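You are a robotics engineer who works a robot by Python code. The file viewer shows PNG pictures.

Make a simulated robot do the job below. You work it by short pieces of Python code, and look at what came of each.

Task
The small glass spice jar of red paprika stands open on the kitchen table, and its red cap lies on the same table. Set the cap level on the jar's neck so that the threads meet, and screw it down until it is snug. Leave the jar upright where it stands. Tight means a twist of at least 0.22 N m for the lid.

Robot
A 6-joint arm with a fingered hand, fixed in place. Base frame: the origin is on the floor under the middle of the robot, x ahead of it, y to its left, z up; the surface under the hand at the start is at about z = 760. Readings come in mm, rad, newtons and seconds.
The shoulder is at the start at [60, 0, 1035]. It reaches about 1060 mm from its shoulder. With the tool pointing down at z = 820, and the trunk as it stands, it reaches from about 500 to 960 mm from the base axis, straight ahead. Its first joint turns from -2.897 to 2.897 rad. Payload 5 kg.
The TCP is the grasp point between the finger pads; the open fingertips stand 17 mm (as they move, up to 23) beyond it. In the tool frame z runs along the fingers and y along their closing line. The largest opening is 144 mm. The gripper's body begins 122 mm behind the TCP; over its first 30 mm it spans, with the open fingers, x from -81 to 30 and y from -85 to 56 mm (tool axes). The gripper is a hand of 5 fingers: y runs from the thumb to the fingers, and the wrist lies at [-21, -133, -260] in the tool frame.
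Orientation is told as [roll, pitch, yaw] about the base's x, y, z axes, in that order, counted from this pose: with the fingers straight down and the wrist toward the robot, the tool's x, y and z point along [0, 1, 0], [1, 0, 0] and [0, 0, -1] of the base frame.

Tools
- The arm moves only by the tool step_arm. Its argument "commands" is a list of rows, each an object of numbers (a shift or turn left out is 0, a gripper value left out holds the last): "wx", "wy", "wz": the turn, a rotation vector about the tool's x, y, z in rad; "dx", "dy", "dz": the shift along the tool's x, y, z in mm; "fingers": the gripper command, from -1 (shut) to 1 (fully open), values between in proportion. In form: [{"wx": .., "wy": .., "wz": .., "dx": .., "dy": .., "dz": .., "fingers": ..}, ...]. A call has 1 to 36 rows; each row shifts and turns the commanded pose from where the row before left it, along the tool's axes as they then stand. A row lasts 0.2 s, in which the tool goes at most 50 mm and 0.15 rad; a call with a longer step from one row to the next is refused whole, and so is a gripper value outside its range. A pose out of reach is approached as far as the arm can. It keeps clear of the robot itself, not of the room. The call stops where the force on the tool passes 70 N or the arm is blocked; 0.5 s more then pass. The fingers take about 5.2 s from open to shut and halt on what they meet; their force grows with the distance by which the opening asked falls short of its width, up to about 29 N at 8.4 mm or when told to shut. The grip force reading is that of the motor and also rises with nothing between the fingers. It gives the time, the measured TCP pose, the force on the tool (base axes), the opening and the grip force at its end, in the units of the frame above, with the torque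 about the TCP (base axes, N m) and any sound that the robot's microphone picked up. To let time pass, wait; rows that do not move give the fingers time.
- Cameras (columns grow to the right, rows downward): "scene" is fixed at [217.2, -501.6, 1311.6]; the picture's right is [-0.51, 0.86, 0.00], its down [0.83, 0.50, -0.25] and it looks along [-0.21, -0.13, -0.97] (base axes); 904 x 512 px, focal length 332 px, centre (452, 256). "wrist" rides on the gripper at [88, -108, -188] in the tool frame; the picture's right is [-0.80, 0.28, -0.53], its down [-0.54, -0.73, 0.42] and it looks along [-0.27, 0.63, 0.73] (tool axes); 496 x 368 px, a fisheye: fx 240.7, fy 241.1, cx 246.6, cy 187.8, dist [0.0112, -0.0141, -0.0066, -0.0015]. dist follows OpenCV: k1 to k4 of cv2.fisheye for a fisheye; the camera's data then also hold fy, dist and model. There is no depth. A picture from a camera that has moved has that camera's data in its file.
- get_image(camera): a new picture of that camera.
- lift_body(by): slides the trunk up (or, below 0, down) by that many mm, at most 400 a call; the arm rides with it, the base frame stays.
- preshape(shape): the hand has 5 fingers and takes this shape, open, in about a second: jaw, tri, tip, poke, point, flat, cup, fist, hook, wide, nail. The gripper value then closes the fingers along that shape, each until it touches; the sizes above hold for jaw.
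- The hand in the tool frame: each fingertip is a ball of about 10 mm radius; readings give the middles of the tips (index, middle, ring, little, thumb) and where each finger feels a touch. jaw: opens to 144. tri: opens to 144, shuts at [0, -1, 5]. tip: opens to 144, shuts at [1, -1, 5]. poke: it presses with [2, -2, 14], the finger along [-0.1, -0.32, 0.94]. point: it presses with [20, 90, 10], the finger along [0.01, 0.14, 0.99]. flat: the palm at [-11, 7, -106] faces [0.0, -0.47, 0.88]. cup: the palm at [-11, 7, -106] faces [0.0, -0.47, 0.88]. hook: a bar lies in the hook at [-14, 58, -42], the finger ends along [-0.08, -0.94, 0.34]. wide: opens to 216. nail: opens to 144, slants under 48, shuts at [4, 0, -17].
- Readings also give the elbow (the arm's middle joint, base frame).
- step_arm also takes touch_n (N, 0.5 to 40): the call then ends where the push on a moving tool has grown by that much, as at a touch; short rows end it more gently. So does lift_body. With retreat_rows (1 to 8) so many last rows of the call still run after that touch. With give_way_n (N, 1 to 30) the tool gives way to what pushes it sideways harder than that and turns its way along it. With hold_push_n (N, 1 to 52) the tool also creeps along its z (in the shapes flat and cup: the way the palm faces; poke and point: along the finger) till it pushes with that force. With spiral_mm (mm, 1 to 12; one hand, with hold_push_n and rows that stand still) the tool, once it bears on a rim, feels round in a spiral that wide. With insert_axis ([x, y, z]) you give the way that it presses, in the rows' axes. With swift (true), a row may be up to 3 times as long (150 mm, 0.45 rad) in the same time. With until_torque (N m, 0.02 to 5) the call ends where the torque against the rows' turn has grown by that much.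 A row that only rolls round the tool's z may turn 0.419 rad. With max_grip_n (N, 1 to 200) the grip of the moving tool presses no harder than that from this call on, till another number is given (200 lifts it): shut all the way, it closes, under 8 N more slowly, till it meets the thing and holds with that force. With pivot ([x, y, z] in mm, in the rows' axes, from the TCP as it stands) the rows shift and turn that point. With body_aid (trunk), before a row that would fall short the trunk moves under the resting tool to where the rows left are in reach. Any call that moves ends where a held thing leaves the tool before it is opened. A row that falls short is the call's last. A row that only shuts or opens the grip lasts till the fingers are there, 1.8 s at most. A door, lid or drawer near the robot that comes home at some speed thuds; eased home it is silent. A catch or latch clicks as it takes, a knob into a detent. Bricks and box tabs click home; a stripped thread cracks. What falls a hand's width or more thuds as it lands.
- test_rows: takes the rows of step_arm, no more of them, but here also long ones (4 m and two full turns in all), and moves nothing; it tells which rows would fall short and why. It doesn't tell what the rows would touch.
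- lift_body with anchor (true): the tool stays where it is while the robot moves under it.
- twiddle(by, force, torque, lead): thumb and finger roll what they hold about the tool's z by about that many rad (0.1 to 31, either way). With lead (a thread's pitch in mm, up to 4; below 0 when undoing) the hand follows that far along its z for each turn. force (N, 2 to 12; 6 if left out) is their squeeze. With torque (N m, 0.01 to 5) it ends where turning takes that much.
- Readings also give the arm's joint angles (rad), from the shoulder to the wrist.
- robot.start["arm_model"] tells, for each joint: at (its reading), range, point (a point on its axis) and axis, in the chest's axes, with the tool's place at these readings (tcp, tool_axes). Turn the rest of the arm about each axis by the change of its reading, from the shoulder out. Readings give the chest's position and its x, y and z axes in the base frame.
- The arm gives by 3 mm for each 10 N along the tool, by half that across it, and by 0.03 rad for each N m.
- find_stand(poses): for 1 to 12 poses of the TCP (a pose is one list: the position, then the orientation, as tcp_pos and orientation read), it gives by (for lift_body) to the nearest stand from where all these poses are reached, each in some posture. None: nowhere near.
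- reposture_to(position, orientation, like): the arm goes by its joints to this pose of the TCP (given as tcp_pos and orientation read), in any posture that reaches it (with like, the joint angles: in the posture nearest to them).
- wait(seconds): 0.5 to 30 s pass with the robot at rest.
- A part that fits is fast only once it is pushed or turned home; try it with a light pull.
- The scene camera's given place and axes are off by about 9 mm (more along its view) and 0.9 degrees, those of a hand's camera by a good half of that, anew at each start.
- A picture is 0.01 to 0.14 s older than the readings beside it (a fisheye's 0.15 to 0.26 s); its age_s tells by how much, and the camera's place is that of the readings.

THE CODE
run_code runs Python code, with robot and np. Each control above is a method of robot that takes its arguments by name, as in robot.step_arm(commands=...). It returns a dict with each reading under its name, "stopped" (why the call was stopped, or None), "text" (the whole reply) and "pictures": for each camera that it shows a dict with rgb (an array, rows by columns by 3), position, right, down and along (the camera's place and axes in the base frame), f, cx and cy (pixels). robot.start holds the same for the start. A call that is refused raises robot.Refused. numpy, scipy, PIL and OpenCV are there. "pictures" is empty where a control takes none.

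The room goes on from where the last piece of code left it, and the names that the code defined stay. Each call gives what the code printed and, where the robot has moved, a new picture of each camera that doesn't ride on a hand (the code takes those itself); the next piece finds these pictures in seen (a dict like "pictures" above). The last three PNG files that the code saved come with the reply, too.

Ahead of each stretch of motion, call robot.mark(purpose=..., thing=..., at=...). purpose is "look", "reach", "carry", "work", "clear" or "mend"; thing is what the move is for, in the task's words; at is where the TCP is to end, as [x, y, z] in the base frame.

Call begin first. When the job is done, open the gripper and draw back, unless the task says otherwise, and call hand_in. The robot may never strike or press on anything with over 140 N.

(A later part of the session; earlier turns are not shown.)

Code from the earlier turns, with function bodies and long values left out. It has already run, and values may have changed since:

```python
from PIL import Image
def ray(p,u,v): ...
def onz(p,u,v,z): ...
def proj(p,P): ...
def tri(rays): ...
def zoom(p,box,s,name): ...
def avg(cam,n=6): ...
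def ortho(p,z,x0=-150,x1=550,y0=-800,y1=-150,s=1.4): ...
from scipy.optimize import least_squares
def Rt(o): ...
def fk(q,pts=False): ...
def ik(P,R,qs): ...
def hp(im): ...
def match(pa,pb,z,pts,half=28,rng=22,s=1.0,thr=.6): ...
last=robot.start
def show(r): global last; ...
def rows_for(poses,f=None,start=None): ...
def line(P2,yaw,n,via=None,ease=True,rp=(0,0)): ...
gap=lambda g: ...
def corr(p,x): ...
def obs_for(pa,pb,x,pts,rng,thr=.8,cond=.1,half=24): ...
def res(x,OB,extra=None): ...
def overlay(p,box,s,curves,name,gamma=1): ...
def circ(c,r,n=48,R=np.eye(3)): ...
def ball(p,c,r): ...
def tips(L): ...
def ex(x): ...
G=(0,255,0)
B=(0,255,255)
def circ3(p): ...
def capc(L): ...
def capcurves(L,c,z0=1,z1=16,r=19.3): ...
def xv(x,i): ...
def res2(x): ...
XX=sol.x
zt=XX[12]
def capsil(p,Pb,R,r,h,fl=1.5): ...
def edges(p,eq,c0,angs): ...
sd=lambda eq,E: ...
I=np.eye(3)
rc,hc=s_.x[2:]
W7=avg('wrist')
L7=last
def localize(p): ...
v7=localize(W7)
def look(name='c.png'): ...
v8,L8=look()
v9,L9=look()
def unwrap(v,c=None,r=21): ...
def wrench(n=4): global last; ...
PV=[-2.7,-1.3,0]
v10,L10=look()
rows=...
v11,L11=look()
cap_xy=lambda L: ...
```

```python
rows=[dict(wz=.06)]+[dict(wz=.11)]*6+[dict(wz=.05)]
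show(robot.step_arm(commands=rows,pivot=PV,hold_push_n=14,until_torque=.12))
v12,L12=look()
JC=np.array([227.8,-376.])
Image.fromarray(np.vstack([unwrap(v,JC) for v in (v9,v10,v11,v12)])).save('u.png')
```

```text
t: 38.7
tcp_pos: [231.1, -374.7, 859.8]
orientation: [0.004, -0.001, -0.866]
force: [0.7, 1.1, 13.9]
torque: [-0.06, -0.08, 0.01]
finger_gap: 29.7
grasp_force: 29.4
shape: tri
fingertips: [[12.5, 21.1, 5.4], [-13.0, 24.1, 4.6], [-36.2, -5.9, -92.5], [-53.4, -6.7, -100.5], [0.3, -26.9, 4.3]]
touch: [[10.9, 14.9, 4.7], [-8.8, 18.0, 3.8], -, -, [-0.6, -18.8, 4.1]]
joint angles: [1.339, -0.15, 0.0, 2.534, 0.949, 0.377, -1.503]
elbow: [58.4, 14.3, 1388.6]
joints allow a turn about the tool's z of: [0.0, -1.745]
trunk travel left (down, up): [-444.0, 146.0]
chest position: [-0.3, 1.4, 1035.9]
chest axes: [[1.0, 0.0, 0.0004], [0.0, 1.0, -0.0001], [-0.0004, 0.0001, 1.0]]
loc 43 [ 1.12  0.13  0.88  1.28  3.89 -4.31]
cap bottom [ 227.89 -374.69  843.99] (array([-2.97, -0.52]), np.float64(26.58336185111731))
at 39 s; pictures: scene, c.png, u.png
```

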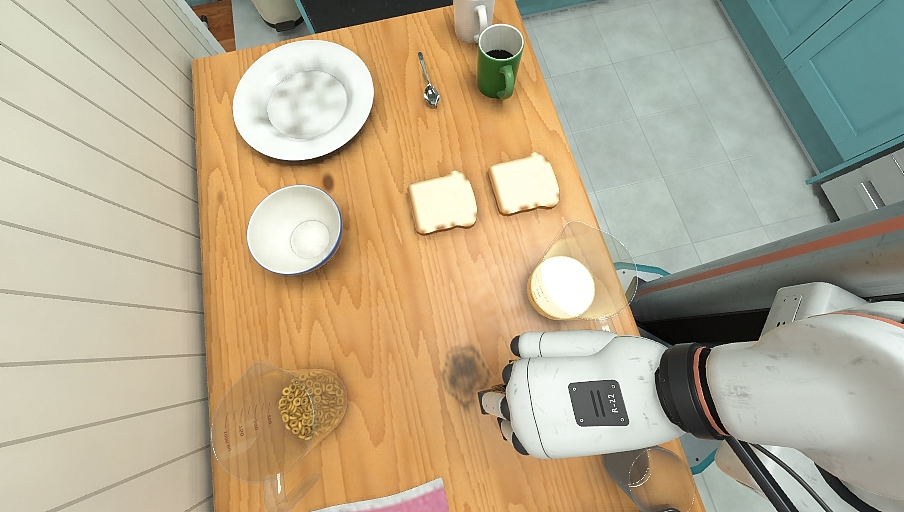

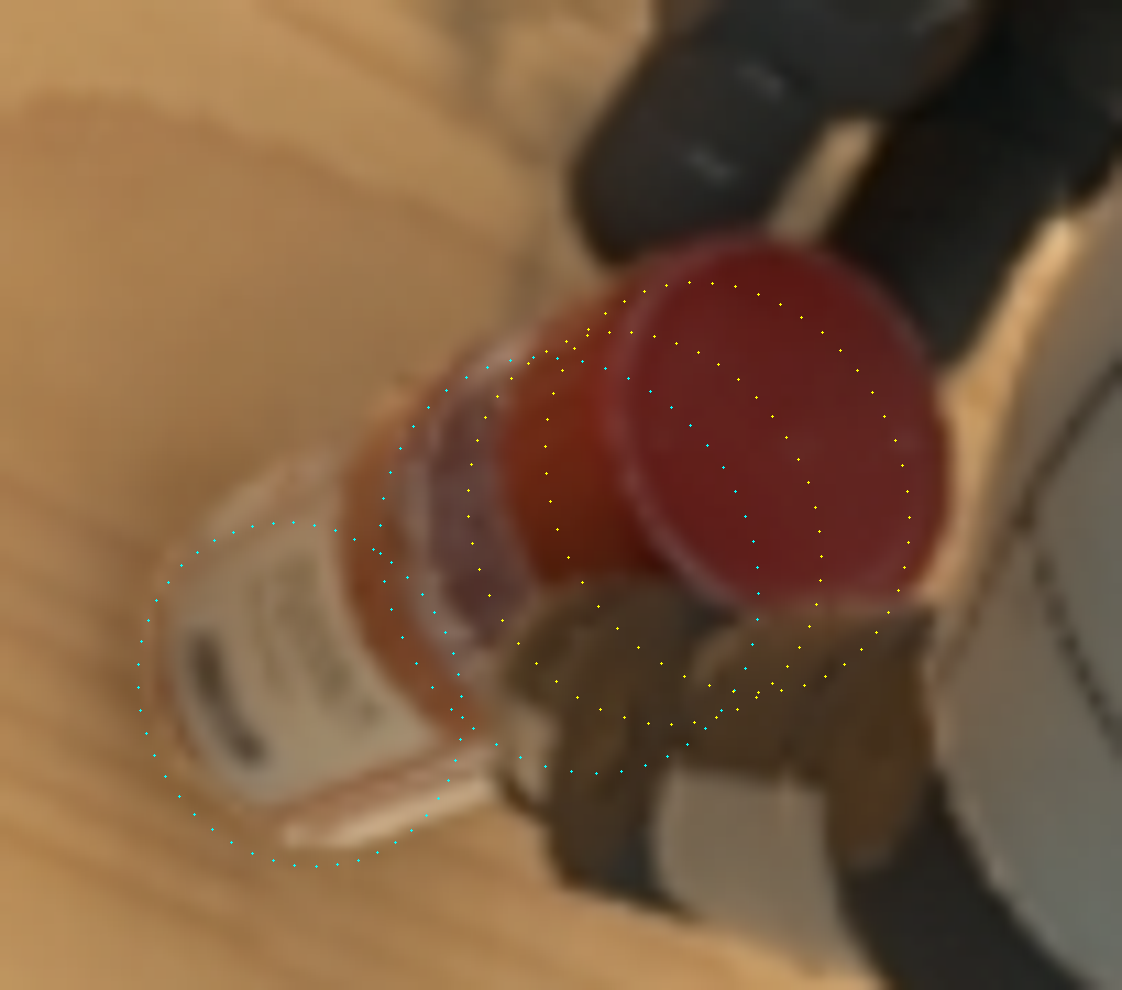

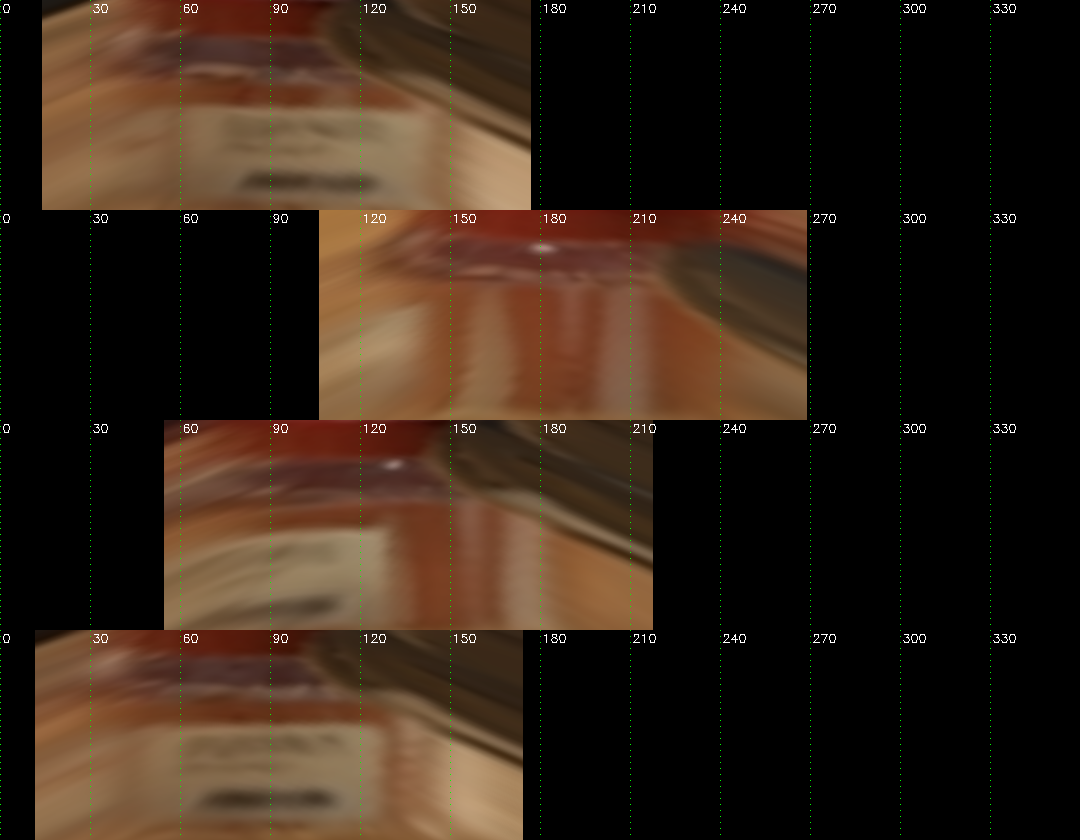

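```python
def swing_back(zt_,yaw=.79,g=50):
    F=last['force'][2];up=.31*F;zc=last['tcp_pos'][2]-.35*F+up
    a=yaw-last['orientation'][2];n=int(np.ceil(a/.146))+1;w=np.r_[.5,np.ones(n-2),.5];w/=w.sum()
    rows=[dict(dz=-up/2)]*2+[dict(fingers=gap(g))]+[dict(wz=-a*k,dz=-(zt_-zc)*k) for k in w]
    show(robot.step_arm(commands=rows,pivot=PV))
robot.mark(purpose='work',thing='red cap',at=[227,-373,862])
swing_back(862.5)
v13,L13=look()
```

```text
t: 43.1
tcp_pos: [224.2, -372.2, 862.5]
orientation: [0.004, -0.003, 0.794]
force: [0.2, -0.9, -0.2]
torque: [0.04, 0.03, 0.01]
finger_gap: 51.2
grasp_force: 0.1
shape: tri
fingertips: [[12.8, 35.4, 5.9], [-11.8, 35.9, 6.1], [-35.1, -10.0, -77.8], [-52.4, -11.8, -87.6], [0.1, -37.3, 4.0]]
joint angles: [1.391, 0.328, 0.0, 1.946, 0.068, 1.571, -2.904]
elbow: [87.7, -150.0, 1356.4]
joints allow a turn about the tool's z of: [1.745, -0.175]
trunk travel left (down, up): [-444.0, 146.0]
chest position: [1.1, -1.2, 1034.0]
chest axes: [[1.0, 0.0, 0.0001], [0.0, 1.0, 0.001], [-0.0001, -0.001, 1.0]]
loc 18 [ 0.39  0.44  0.2  -2.66  3.51  2.02]
cap bottom [ 224.5  -375.37  846.68] (array([-0.22,  0.22]), np.float64(37.516590579548485))
at 43 s; pictures: scene, c.png
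```

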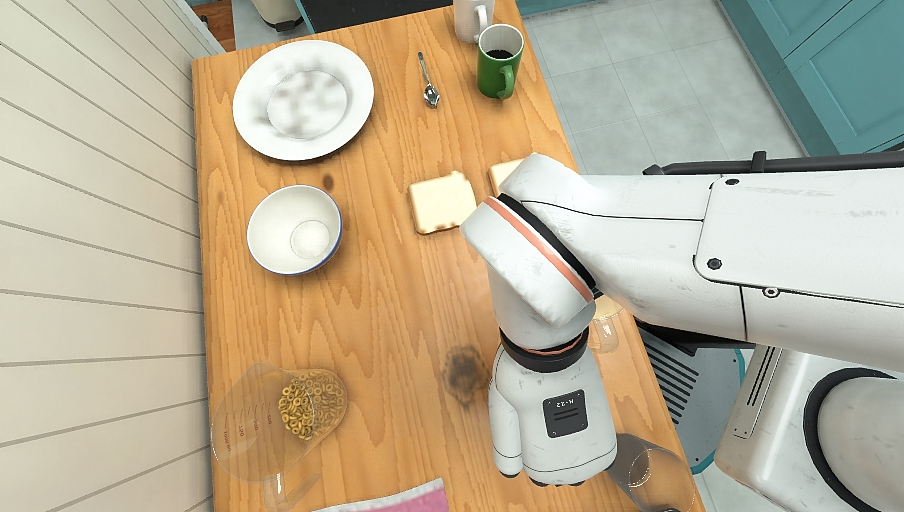

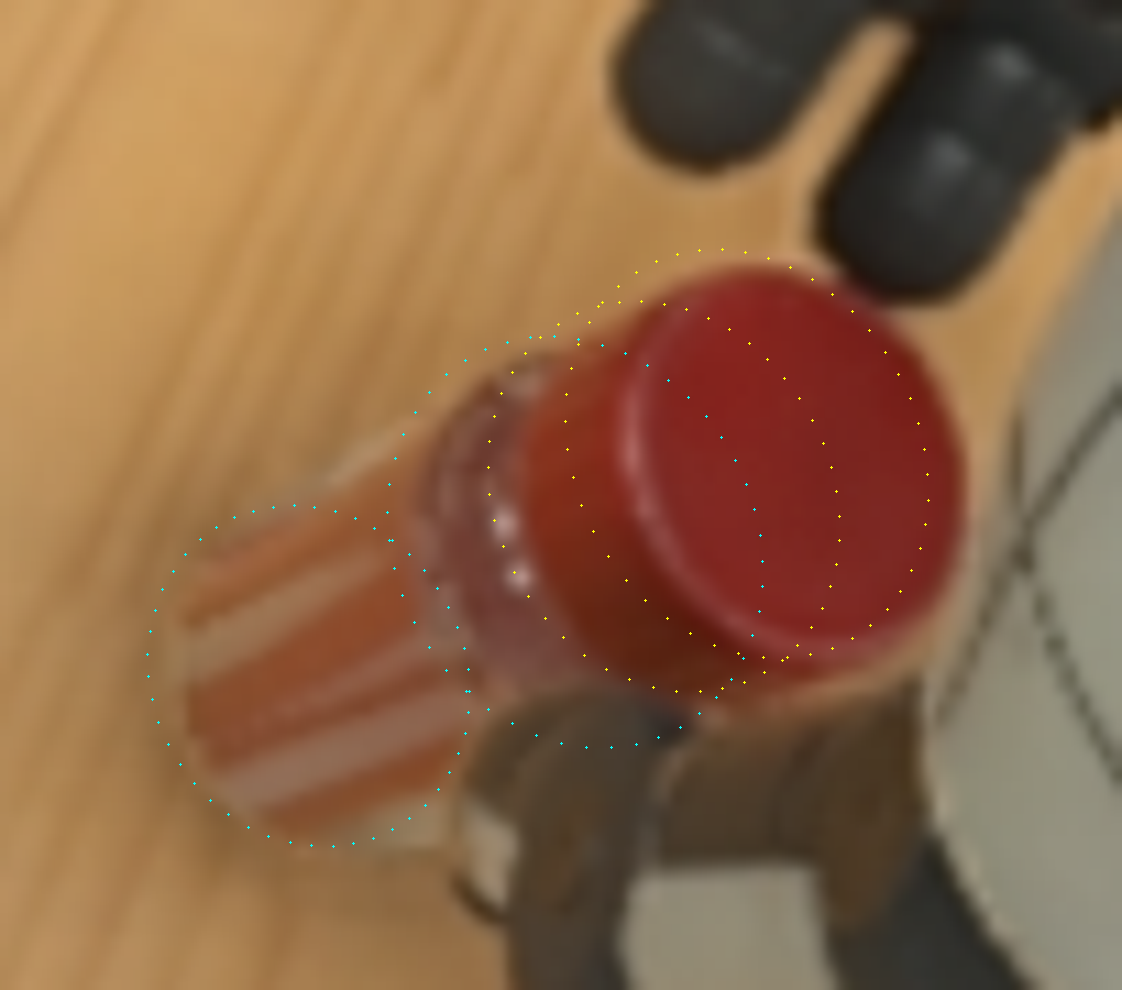

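```python
def grip(dxy=(0,0)):
    d=Rt(last['orientation']).T@np.r_[dxy,0]
    show(robot.step_arm(commands=[dict(dx=d[0],dy=d[1],fingers=-1),dict(fingers=-1)]))
    assert last['finger_gap']>22
def stroke(push=14,tq=.1,end=-.85):
    a=last['orientation'][2]-end;n=int(np.ceil(a/.115))+1;w=np.r_[.5,np.ones(n-2),.5];w/=w.sum()
    show(robot.step_arm(commands=[dict(wz=0.)]*4+[dict(wz=a*k) for k in w],pivot=PV,hold_push_n=push,until_torque=tq))
grip((2.0,-.5));stroke()
v14,L14=look()
Image.fromarray(np.vstack([unwrap(v,JC) for v in (v9,v12,v14)])).save('u.png')
```

```text
t: 44.0
tcp_pos: [227.2, -372.6, 861.6]
orientation: [0.006, -0.003, 0.792]
force: [-0.9, 0.1, 1.1]
torque: [0.03, 0.0, 0.0]
finger_gap: 35.0
grasp_force: 0.0
shape: tri
fingertips: [[12.7, 24.6, 5.6], [-11.4, 25.4, 6.5], [-35.1, -10.0, -77.8], [-52.4, -11.8, -87.6], [-0.4, -31.5, 3.9]]
touch: [-, [-10.1, 17.3, 6.5], -, -, [-2.2, -20.3, 4.2]]
joint angles: [1.388, 0.332, 0.0, 1.943, 0.07, 1.571, -2.896]
elbow: [85.4, -149.3, 1355.9]
joints allow a turn about the tool's z of: [1.745, -0.175]
trunk travel left (down, up): [-444.0, 146.0]
chest position: [1.1, -1.1, 1034.1]
chest axes: [[1.0, 0.0, 0.0001], [0.0, 1.0, 0.0009], [-0.0001, -0.0009, 1.0]]
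t: 48.4
tcp_pos: [231.7, -375.8, 851.9]
orientation: [-0.001, -0.007, -0.85]
force: [0.7, -2.5, 13.8]
torque: [-0.05, 0.0, 0.03]
finger_gap: 28.5
grasp_force: 28.9
shape: tri
fingertips: [[12.0, 18.1, 4.9], [-14.5, 24.0, 5.0], [-35.4, -5.9, -92.9], [-53.0, -8.3, -100.0], [0.1, -26.8, 3.1]]
touch: [[7.0, 12.8, 5.0], [-11.9, 17.3, 5.0], -, -, [-2.5, -20.2, 3.2]]
joint angles: [1.34, -0.131, 0.0, 2.541, 1.045, 0.368, -1.613]
elbow: [58.7, 7.8, 1390.6]
joints allow a turn about the tool's z of: [0.0, -1.745]
trunk travel left (down, up): [-444.0, 146.0]
chest position: [-0.3, 0.2, 1034.5]
chest axes: [[1.0, -0.0001, 0.0004], [0.0001, 1.0, 0.0], [-0.0004, 0.0, 1.0]]
loc 23 [ 0.04  0.69 -0.23 -1.23 -0.74 -3.  ]
cap bottom [ 228.5  -375.97  836.09] (array([-6.18, -1.11]), np.float64(26.449370275174953))
at 48 s; pictures: scene, c.png, u.png
```

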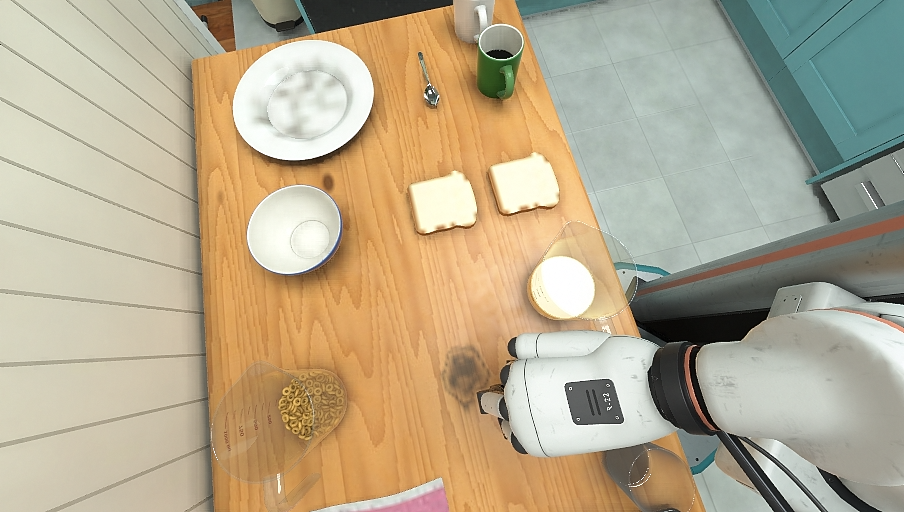

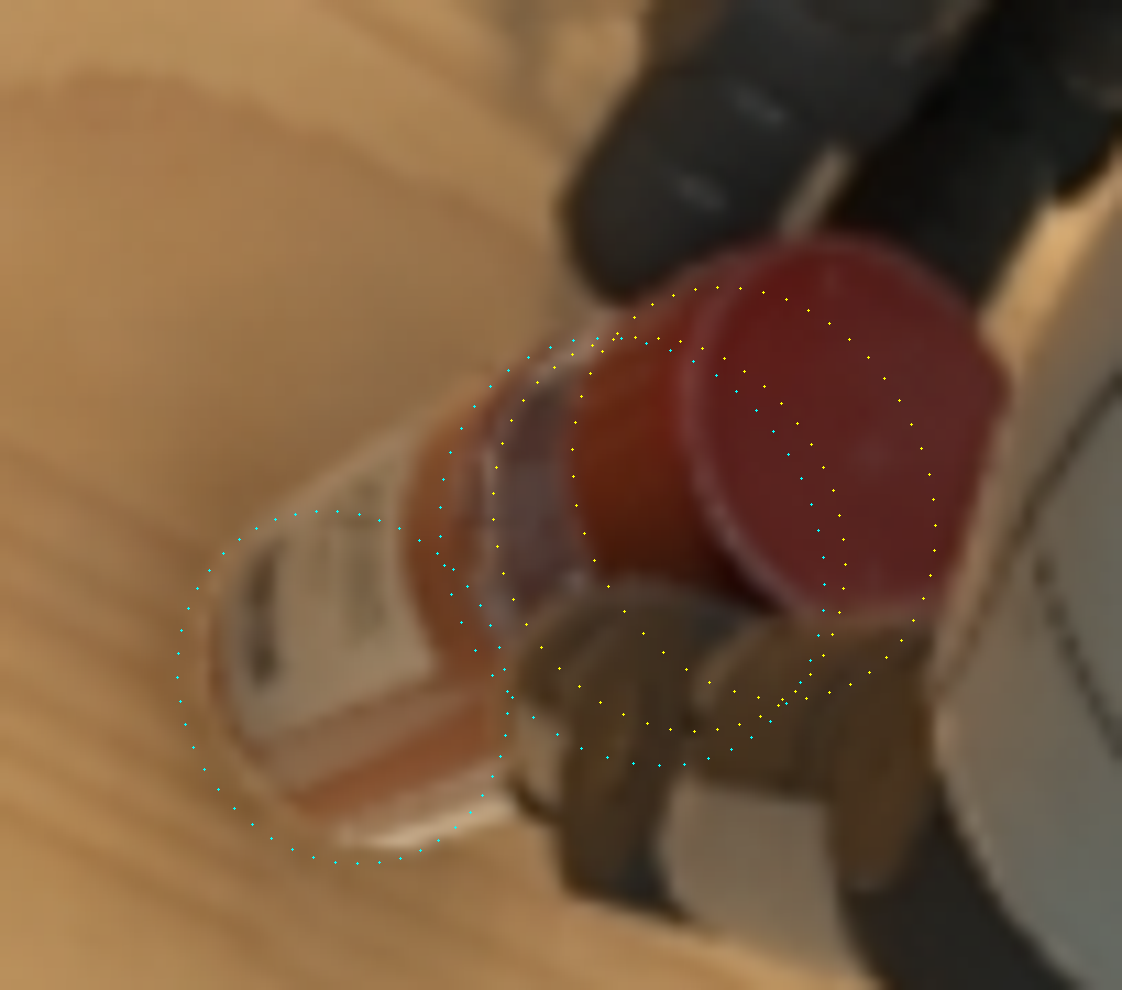

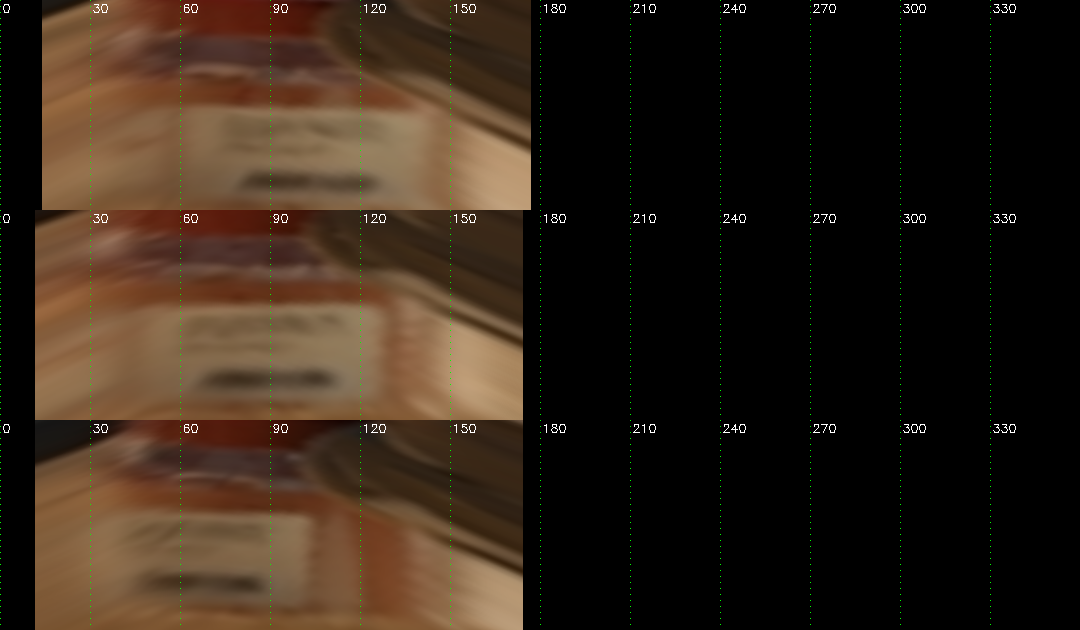

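```python
swing_back(862.)
v15,L15=look()
```

```text
t: 52.7
tcp_pos: [227.6, -372.8, 862.0]
orientation: [-0.001, 0.0, 0.79]
force: [0.5, 0.9, 1.4]
torque: [0.02, 0.0, 0.01]
finger_gap: 53.2
grasp_force: 0.0
shape: tri
fingertips: [[12.0, 35.3, 4.3], [-13.5, 35.8, 5.0], [-34.4, -9.8, -79.2], [-51.2, -12.2, -88.4], [1.2, -37.0, 4.4]]
joint angles: [1.388, 0.326, 0.0, 1.946, 0.075, 1.564, -2.897]
elbow: [88.5, -149.6, 1354.9]
joints allow a turn about the tool's z of: [1.745, -0.175]
trunk travel left (down, up): [-444.0, 146.0]
chest position: [0.1, -1.2, 1034.3]
chest axes: [[1.0, 0.0, 0.0001], [0.0, 1.0, 0.0009], [-0.0001, -0.0009, 1.0]]
loc 29 [-0.11  0.37 -0.54 -5.49  2.35  5.37]
cap bottom [ 227.91 -376.06  846.2 ] (array([-1.44,  0.35]), np.float64(37.44421697527918))
at 53 s; pictures: scene, c.png
```

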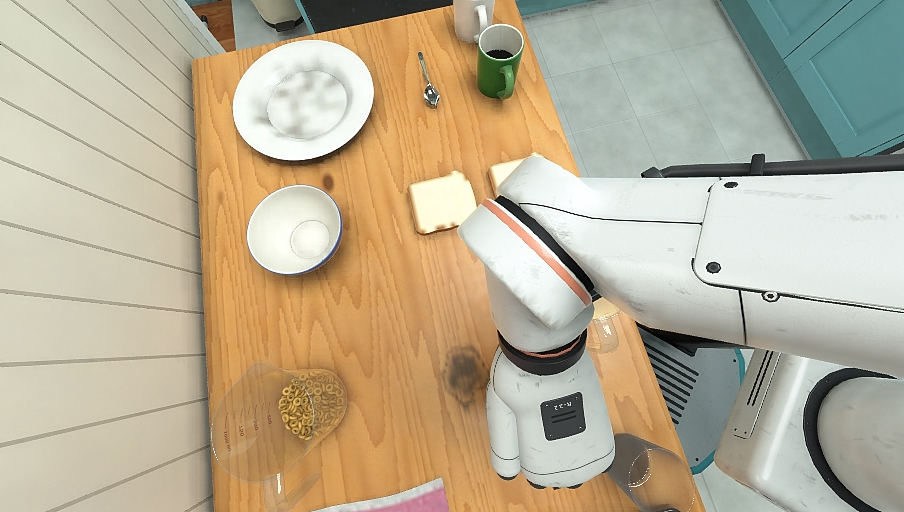

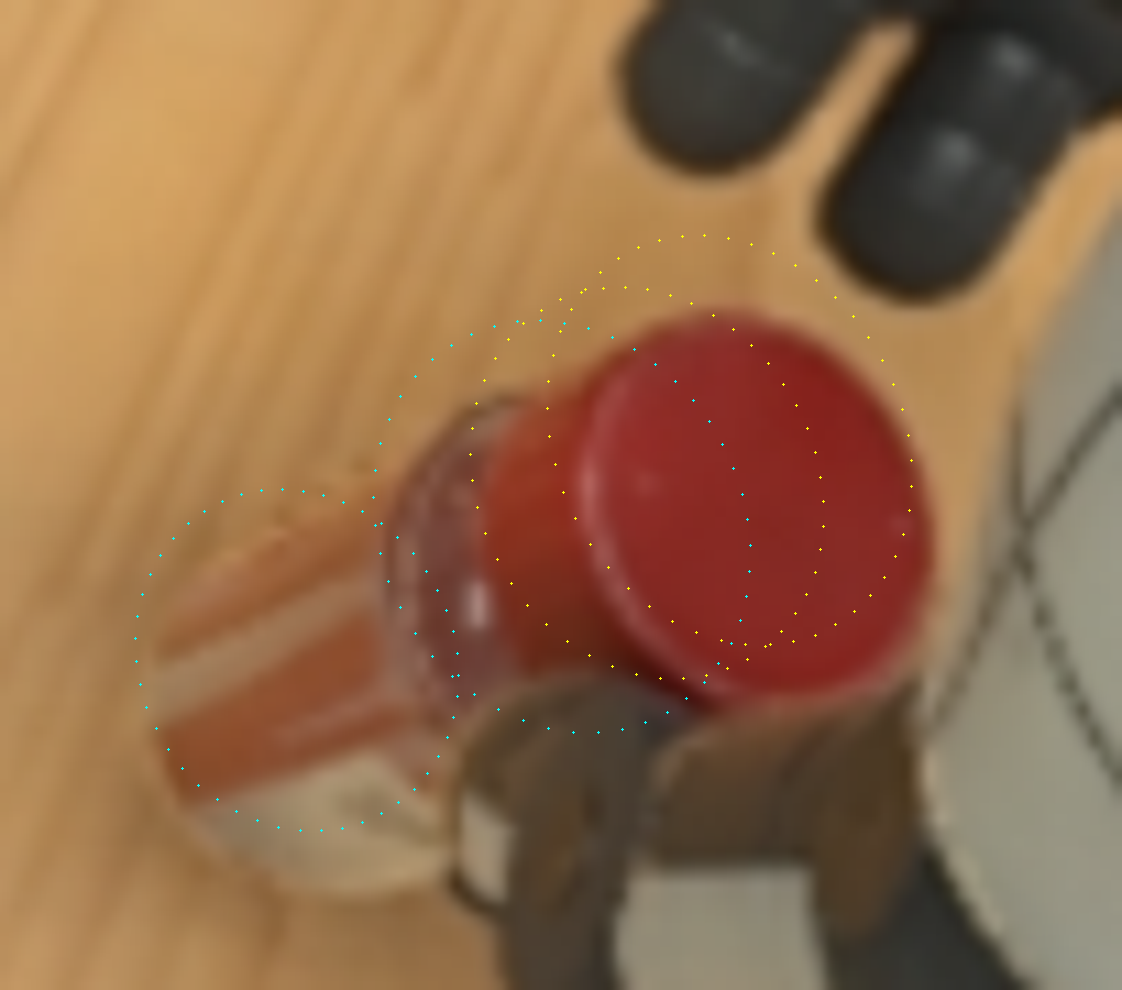

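```python
def fitcap(v,L,ztop,guess):
    P=np.r_[onz(v,*guess,ztop)[:2],ztop-hc]
    an=list(range(-125,30,5))
    for it in range(2):
        e=edges(v,capsil(v,P,I,rc,hc),proj(v,P+[0,0,8])[0],an)
        s_=least_squares(lambda x:sd(capsil(v,np.r_[x,ztop-hc],I,rc+.3,hc),e),P[:2],loss='cauchy',f_scale=.3);P[:2]=s_.x
    return P[:2],np.median(abs(s_.fun))
def tool_of(v,P):
    # point seen by the localised camera, in the tool frame
    Cw=np.stack([v['right'],v['down'],v['along']],1);n=corr(W7,XX[:13]);Cn=np.stack([n['right'],n['down'],n['along']],1)
    return Rt(L7['orientation']).T@(n['position']+Cn@Cw.T@(P-v['position'])-L7['tcp_pos'])
for v,L,z,g in ((v10,L10,864.5,(247.5,236.8)),(v13,L13,863.7,(250.3,237.3)),(v15,L15,863,(246.8,241))):
    c,e=fitcap(v,L,z,g);t=tool_of(v,np.r_[c,z]);print(c,e,t)
dxy=(Rt(last['orientation'])@np.r_[t[:2]-[-2.0,-1.6],0])[:2];print(dxy)
```

```text
[ 228.14 -377.57] 0.14251832700205114 [-1.99 -3.88 -0.94]
[ 228.29 -377.58] 0.16222199857025998 [-5.17 -3.01 -1.05]
[ 223.87 -382.36] 0.09579623550899896 [-3.49 -9.14 -0.7 ]
[-4.25 -6.41]
at 53 s; pictures: none, as the robot has not moved
```

```python
def grip(dt=(0,0)):
    rows=[dict(dx=dt[0]/2,dy=dt[1]/2)]*2+[dict(fingers=-1)]+[dict(dz=0.)]*3
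    r=robot.step_arm(commands=rows)
    for i in range(6):
        if r['grasp_force']>27: break
        r=robot.wait(seconds=.5)
    show(r);assert r['finger_gap']>22 and r['grasp_force']>25
robot.mark(purpose='work',thing='red cap',at=[227,-380,860])
grip(t[:2]-[-2.5,-2.3]);stroke(push=18,tq=.1)
v16,L16=look()
JC=np.array([224.,-382.])
Image.fromarray(np.vstack([unwrap(v,JC) for v in (v15,v16)])).save('u.png')
```

```text
t: 59.2
tcp_pos: [224.9, -378.3, 862.0]
orientation: [0.001, 0.0, 0.786]
force: [0.4, 0.3, 0.9]
mean force: [0.1, 0.03, 0.23]
torque: [0.03, 0.05, 0.02]
finger_gap: 30.5
grasp_force: 20.4
shape: tri
fingertips: [[12.1, 20.1, 5.4], [-13.1, 24.8, 5.3], [-36.4, -5.0, -93.2], [-52.5, -8.5, -99.1], [0.3, -28.2, 4.4]]
touch: [[7.2, 14.7, 5.8], [-11.6, 17.7, 5.8], -, -, [-1.9, -20.8, 3.3]]
joint angles: [1.396, 0.339, 0.0, 1.93, 0.066, 1.574, -2.901]
elbow: [87.6, -152.6, 1355.9]
trunk travel left (down, up): [-444.0, 146.0]
chest position: [0.1, -1.3, 1034.3]
chest axes: [[1.0, 0.0, 0.0001], [0.0, 1.0, 0.0009], [-0.0001, -0.0009, 1.0]]
Traceback (most recent call last):
  File "code28", line 10, in <module>
    grip(t[:2]-[-2.5,-2.3]);stroke(push=18,tq=.1)
    ~~~~^^^^^^^^^^^^^^^^^^^
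  File "code28", line 8, in grip
    show(r);assert r['finger_gap']>22 and r['grasp_force']>25
                   ^^^^^^^^^^^^^^^^^^^^^^^^^^^^^^^^^^^^^^^^^^
AssertionError
at 59 s; pictures: scene
```

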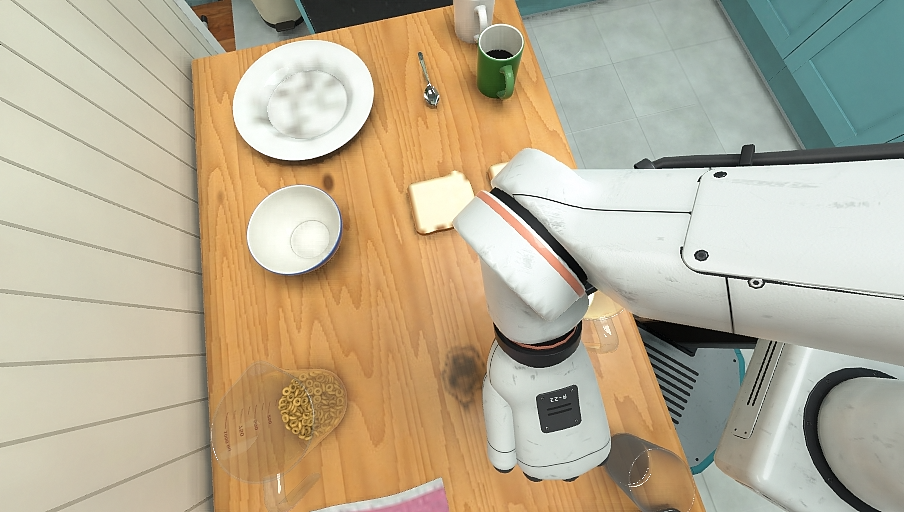

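```python
print(capc(last));PV=[-3.8,-1.5,0]
stroke(push=18,tq=.1)
v16,L16=look()
JC=np.array([224.5,-382.])
Image.fromarray(np.vstack([unwrap(v,JC) for v in (v15,v16)])).save('u.png')
```

```text
(array([-4.94, -1.33]), np.float64(27.375593890243852))
t: 63.6
tcp_pos: [229.8, -381.6, 858.1]
orientation: [0.002, -0.003, -0.846]
force: [0.6, -0.7, 18.7]
torque: [-0.08, 0.0, 0.1]
finger_gap: 30.2
grasp_force: 28.8
shape: tri
fingertips: [[13.3, 19.4, 4.5], [-12.1, 24.7, 5.2], [-36.4, -5.0, -93.2], [-52.5, -8.5, -99.1], [-2.6, -27.1, 3.0]]
touch: [[7.6, 14.7, 4.4], [-10.6, 18.0, 5.3], -, -, [-3.3, -19.1, 3.2]]
joint angles: [1.351, -0.127, 0.0, 2.515, 0.969, 0.393, -1.559]
elbow: [59.7, 5.7, 1388.8]
joints allow a turn about the tool's z of: [0.175, -1.745]
trunk travel left (down, up): [-444.0, 146.0]
chest position: [-0.5, 0.1, 1035.1]
chest axes: [[1.0, -0.0001, 0.0005], [0.0001, 1.0, -0.0002], [-0.0005, 0.0002, 1.0]]
loc 26 [-0.07 -0.26 -0.14  2.71 -1.41 -2.56]
cap bottom [ 226.59 -381.7   842.29] (array([-4.13, -0.61]), np.float64(26.534928162160814))
at 64 s; pictures: scene, c.png, u.png
```

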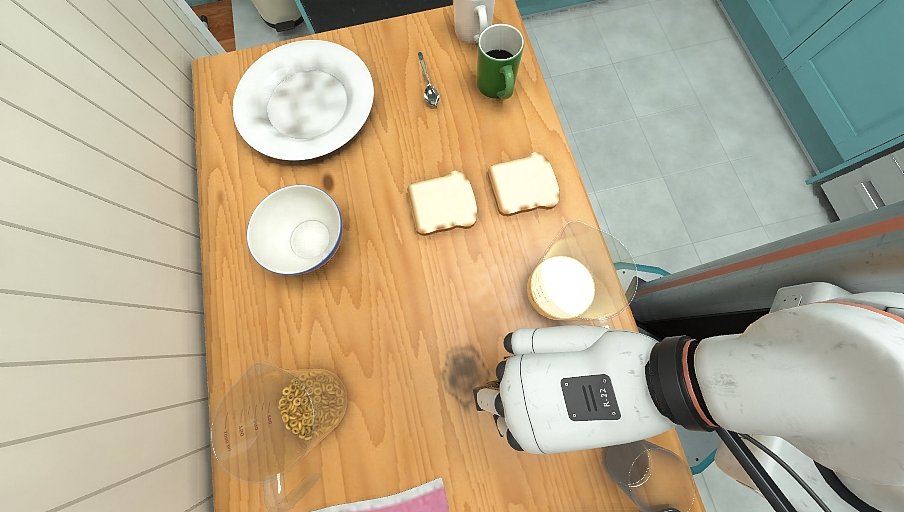

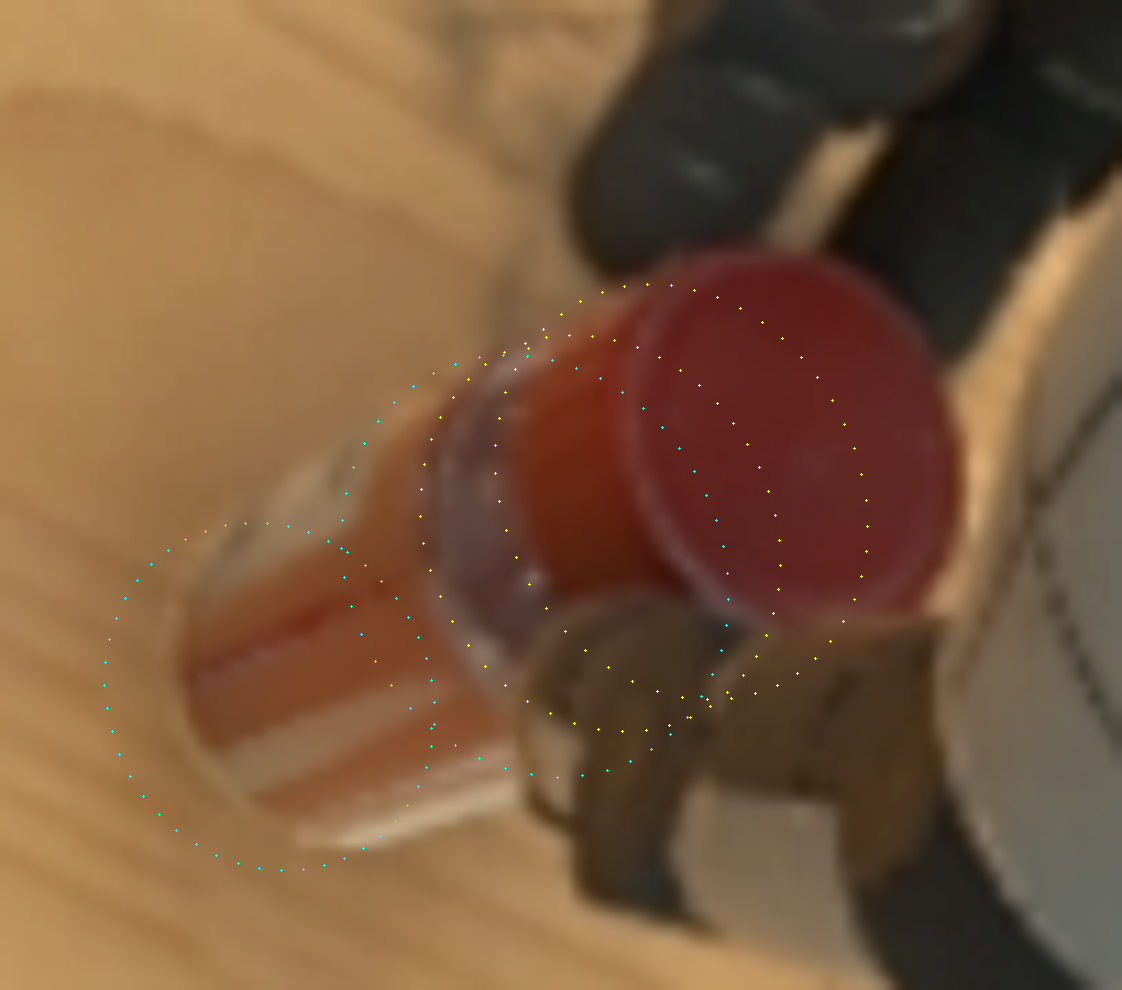

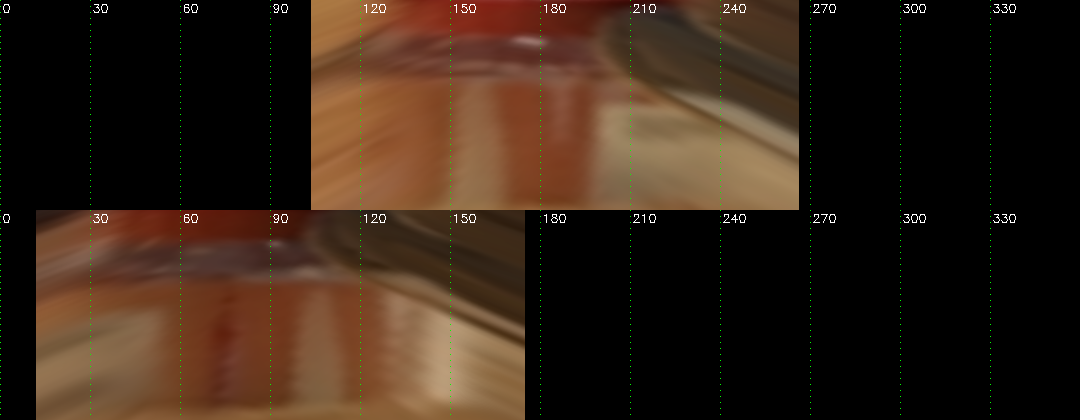

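```python
wrench(4)
print(last['fingertips'])
for z in (861,862,863): c,e=fitcap(v16,L16,z,(249.5,234.5));print(z,c,e,tool_of(v16,np.r_[c,z]))
```

```text
F [ 0.29 -0.31 18.02] T [-0.038, 0.045, 0.075] [0.08, 0.08, 0.05, 0.09] [229.8, -381.8, 858.1] [-0.002, -0.004, -0.846]
[[13.3, 19.4, 4.5], [-12.1, 24.7, 5.2], [-36.4, -5.0, -93.2], [-52.5, -8.5, -99.1], [-2.6, -27.1, 3.0]]
861 [ 224.05 -384.05] 0.39014827908425787 [-4.92 -2.95 -1.12]
862 [ 224.   -383.15] 0.46473418148042356 [-4.36 -3.65 -2.12]
863 [ 223.91 -382.32] 0.46964695724486205 [-3.88 -4.33 -3.12]
at 66 s; pictures: scene
```

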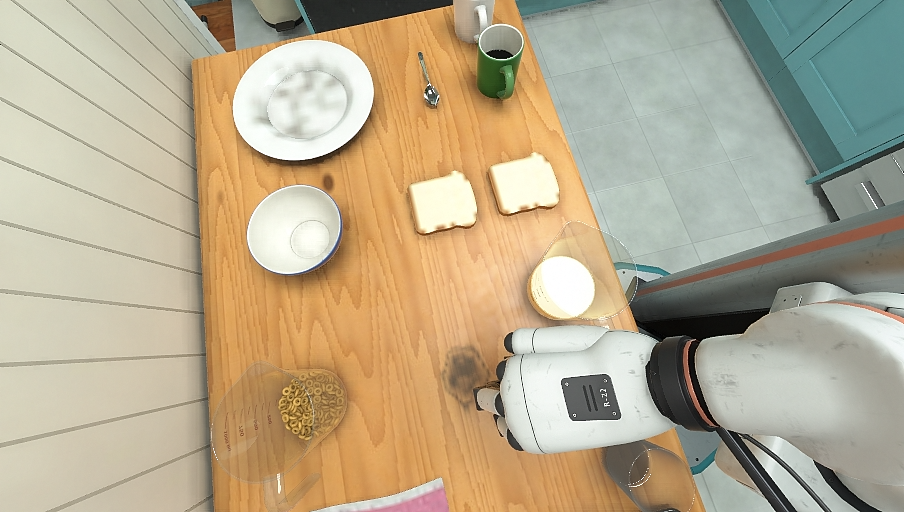

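```python
robot.mark(purpose='work',thing='red cap',at=[224,-378,860])
PV=[-4.2,-1.0,0]
a=.80-last['orientation'][2];w=np.r_[.15,.3,.6,np.ones(11),.5];w/=w.sum()
show(robot.step_arm(commands=[dict(wz=0.)]+[dict(wz=-a*k) for k in w],pivot=PV,hold_push_n=1.5))
v17,L17=look()
c,e=fitcap(v17,L17,862,(249.5,234.5));t17=tool_of(v17,np.r_[c,862]);print(c,e,t17)
Image.fromarray(np.vstack([unwrap(v7),unwrap(v16,JC),unwrap(v17,c)])).save('u.png')
```

```text
t: 69.3
tcp_pos: [223.9, -378.8, 860.0]
orientation: [-0.002, 0.003, 0.803]
force: [1.0, 0.6, 3.4]
torque: [0.02, -0.06, -0.01]
finger_gap: 29.2
grasp_force: 28.6
shape: tri
fingertips: [[11.8, 20.2, 5.7], [-12.1, 24.7, 5.2], [-36.4, -5.0, -93.2], [-52.5, -8.5, -99.1], [-2.6, -27.1, 3.0]]
touch: [[7.7, 15.1, 4.9], [-11.5, 18.0, 4.4], -, -, [-3.6, -19.4, 3.8]]
joint angles: [1.395, 0.346, 0.0, 1.925, 0.059, 1.578, -2.915]
elbow: [86.5, -154.8, 1352.8]
joints allow a turn about the tool's z of: [1.745, 0.0]
trunk travel left (down, up): [-444.0, 146.0]
chest position: [-0.2, -0.7, 1034.9]
chest axes: [[1.0, 0.0, 0.0001], [0.0, 1.0, 0.0008], [-0.0001, -0.0008, 1.0]]
loc 57 [ 0.39  0.37  0.12 -1.27  4.5   1.25]
cap bottom [ 224.23 -382.1   844.21] (array([-4.5 , -0.68]), np.float64(26.490388141482246))
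[ 226.42 -384.41] 0.5487098864570044 [-3.91 -4.   -0.95]
at 69 s; pictures: scene, c.png, u.png
```

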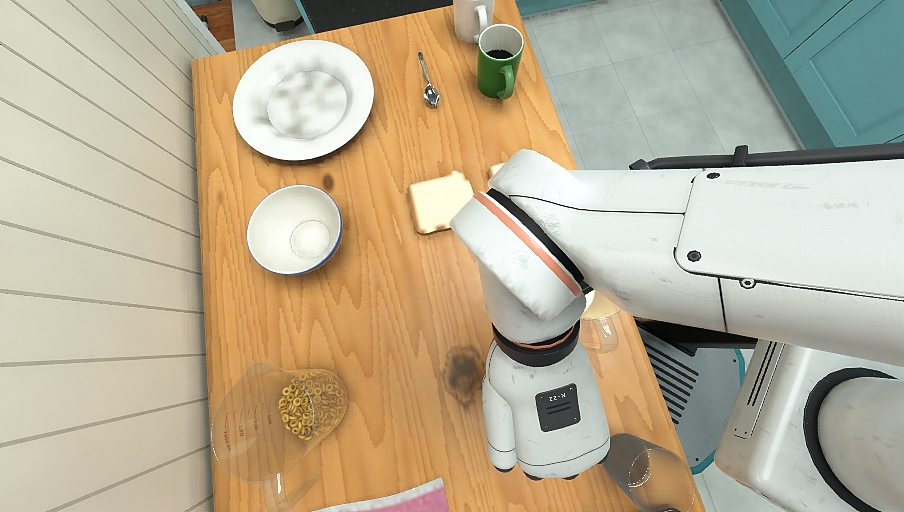

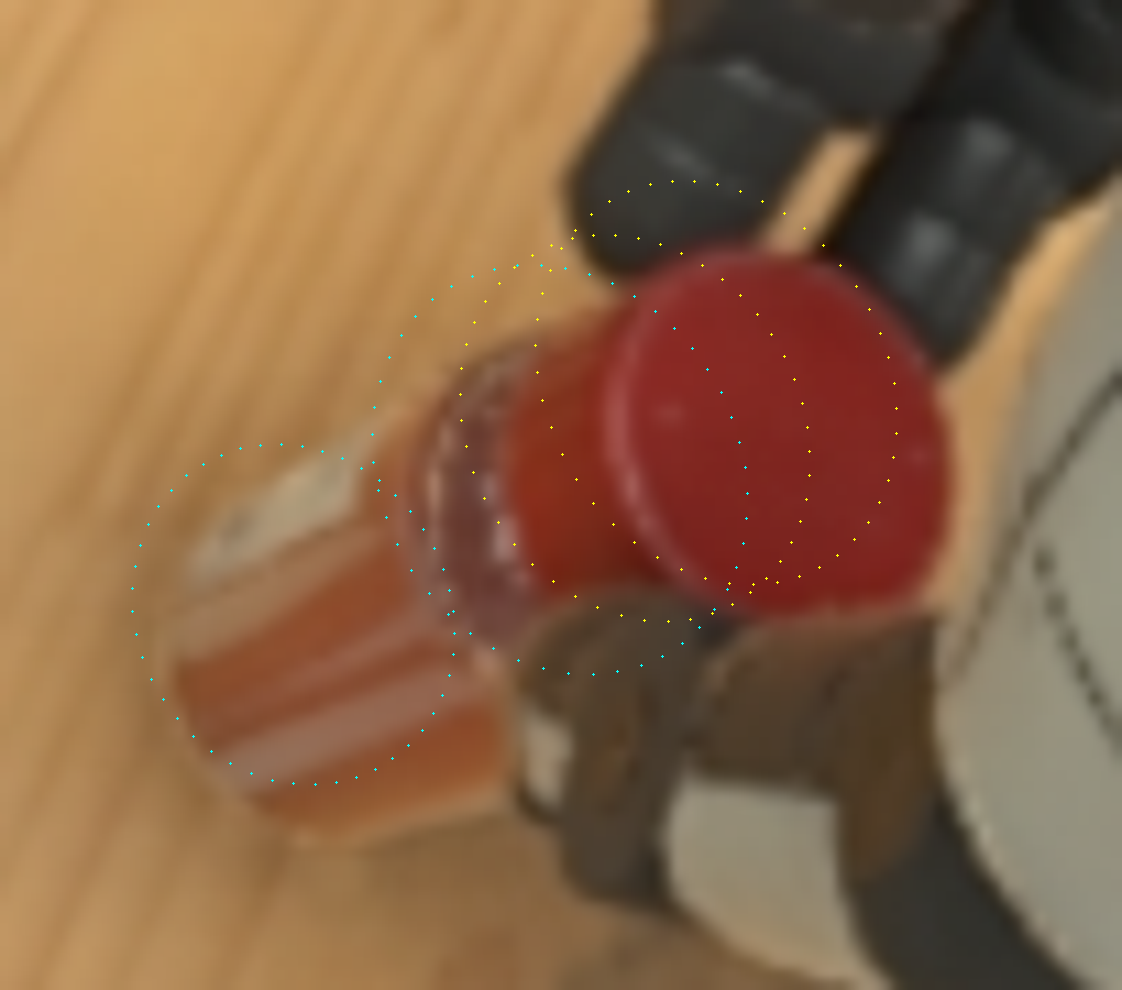

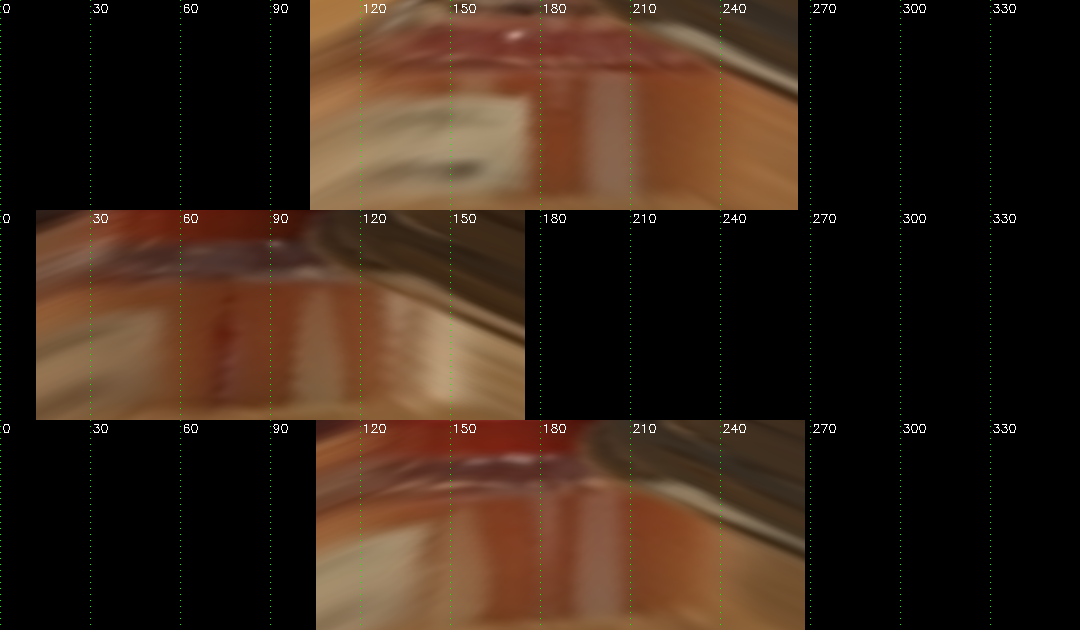

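```python
robot.mark(purpose='reach',thing='red cap',at=[226,-383,873])
rows=[dict(fingers=gap(44)),dict(dx=-1.4,dy=-.4,dz=-6),dict(dx=-1.6,dy=-.5,dz=-9),dict(dx=-1.2,dy=-.4,dz=-6),dict(fingers=gap(21))]
show(robot.step_arm(commands=rows))
p=avg('wrist');v18=localize(p);L18=last
print(capc(L18))
overlay(v18,(178,195,280,285),11,[(circ([*c,861],rc),G),(circ([*c,846.5],rc),B),(circ([*c,zt],21),B)]+[(ball(corr(p,XX[:13]),t,8.3),(255,255,0)) for t in tips(L18)],'c.png',.75)
```

```text
t: 72.8
tcp_pos: [225.7, -381.0, 879.6]
orientation: [-0.001, 0.001, 0.803]
force: [-1.3, 0.3, -1.1]
torque: [0.05, 0.01, 0.02]
finger_gap: 18.3
grasp_force: 0.1
shape: tri
fingertips: [[12.3, 17.3, 3.7], [-11.7, 15.9, 3.9], [-34.9, -10.2, -79.8], [-51.2, -10.7, -88.4], [1.4, -11.6, 2.4]]
joint angles: [1.391, 0.325, 0.0, 1.895, 0.035, 1.63, -2.908]
elbow: [85.6, -147.1, 1358.2]
joints allow a turn about the tool's z of: [1.745, 0.0]
trunk travel left (down, up): [-444.0, 146.0]
chest position: [-0.2, -0.8, 1034.9]
chest axes: [[1.0, 0.0, 0.0001], [0.0, 1.0, 0.0009], [-0.0001, -0.0009, 1.0]]
loc 69 [-0.06  0.51  0.07 -0.59  0.89  0.64]
(array([0.97, 5.07]), np.float64(16.67214330019789))
at 73 s; pictures: scene, c.png
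```

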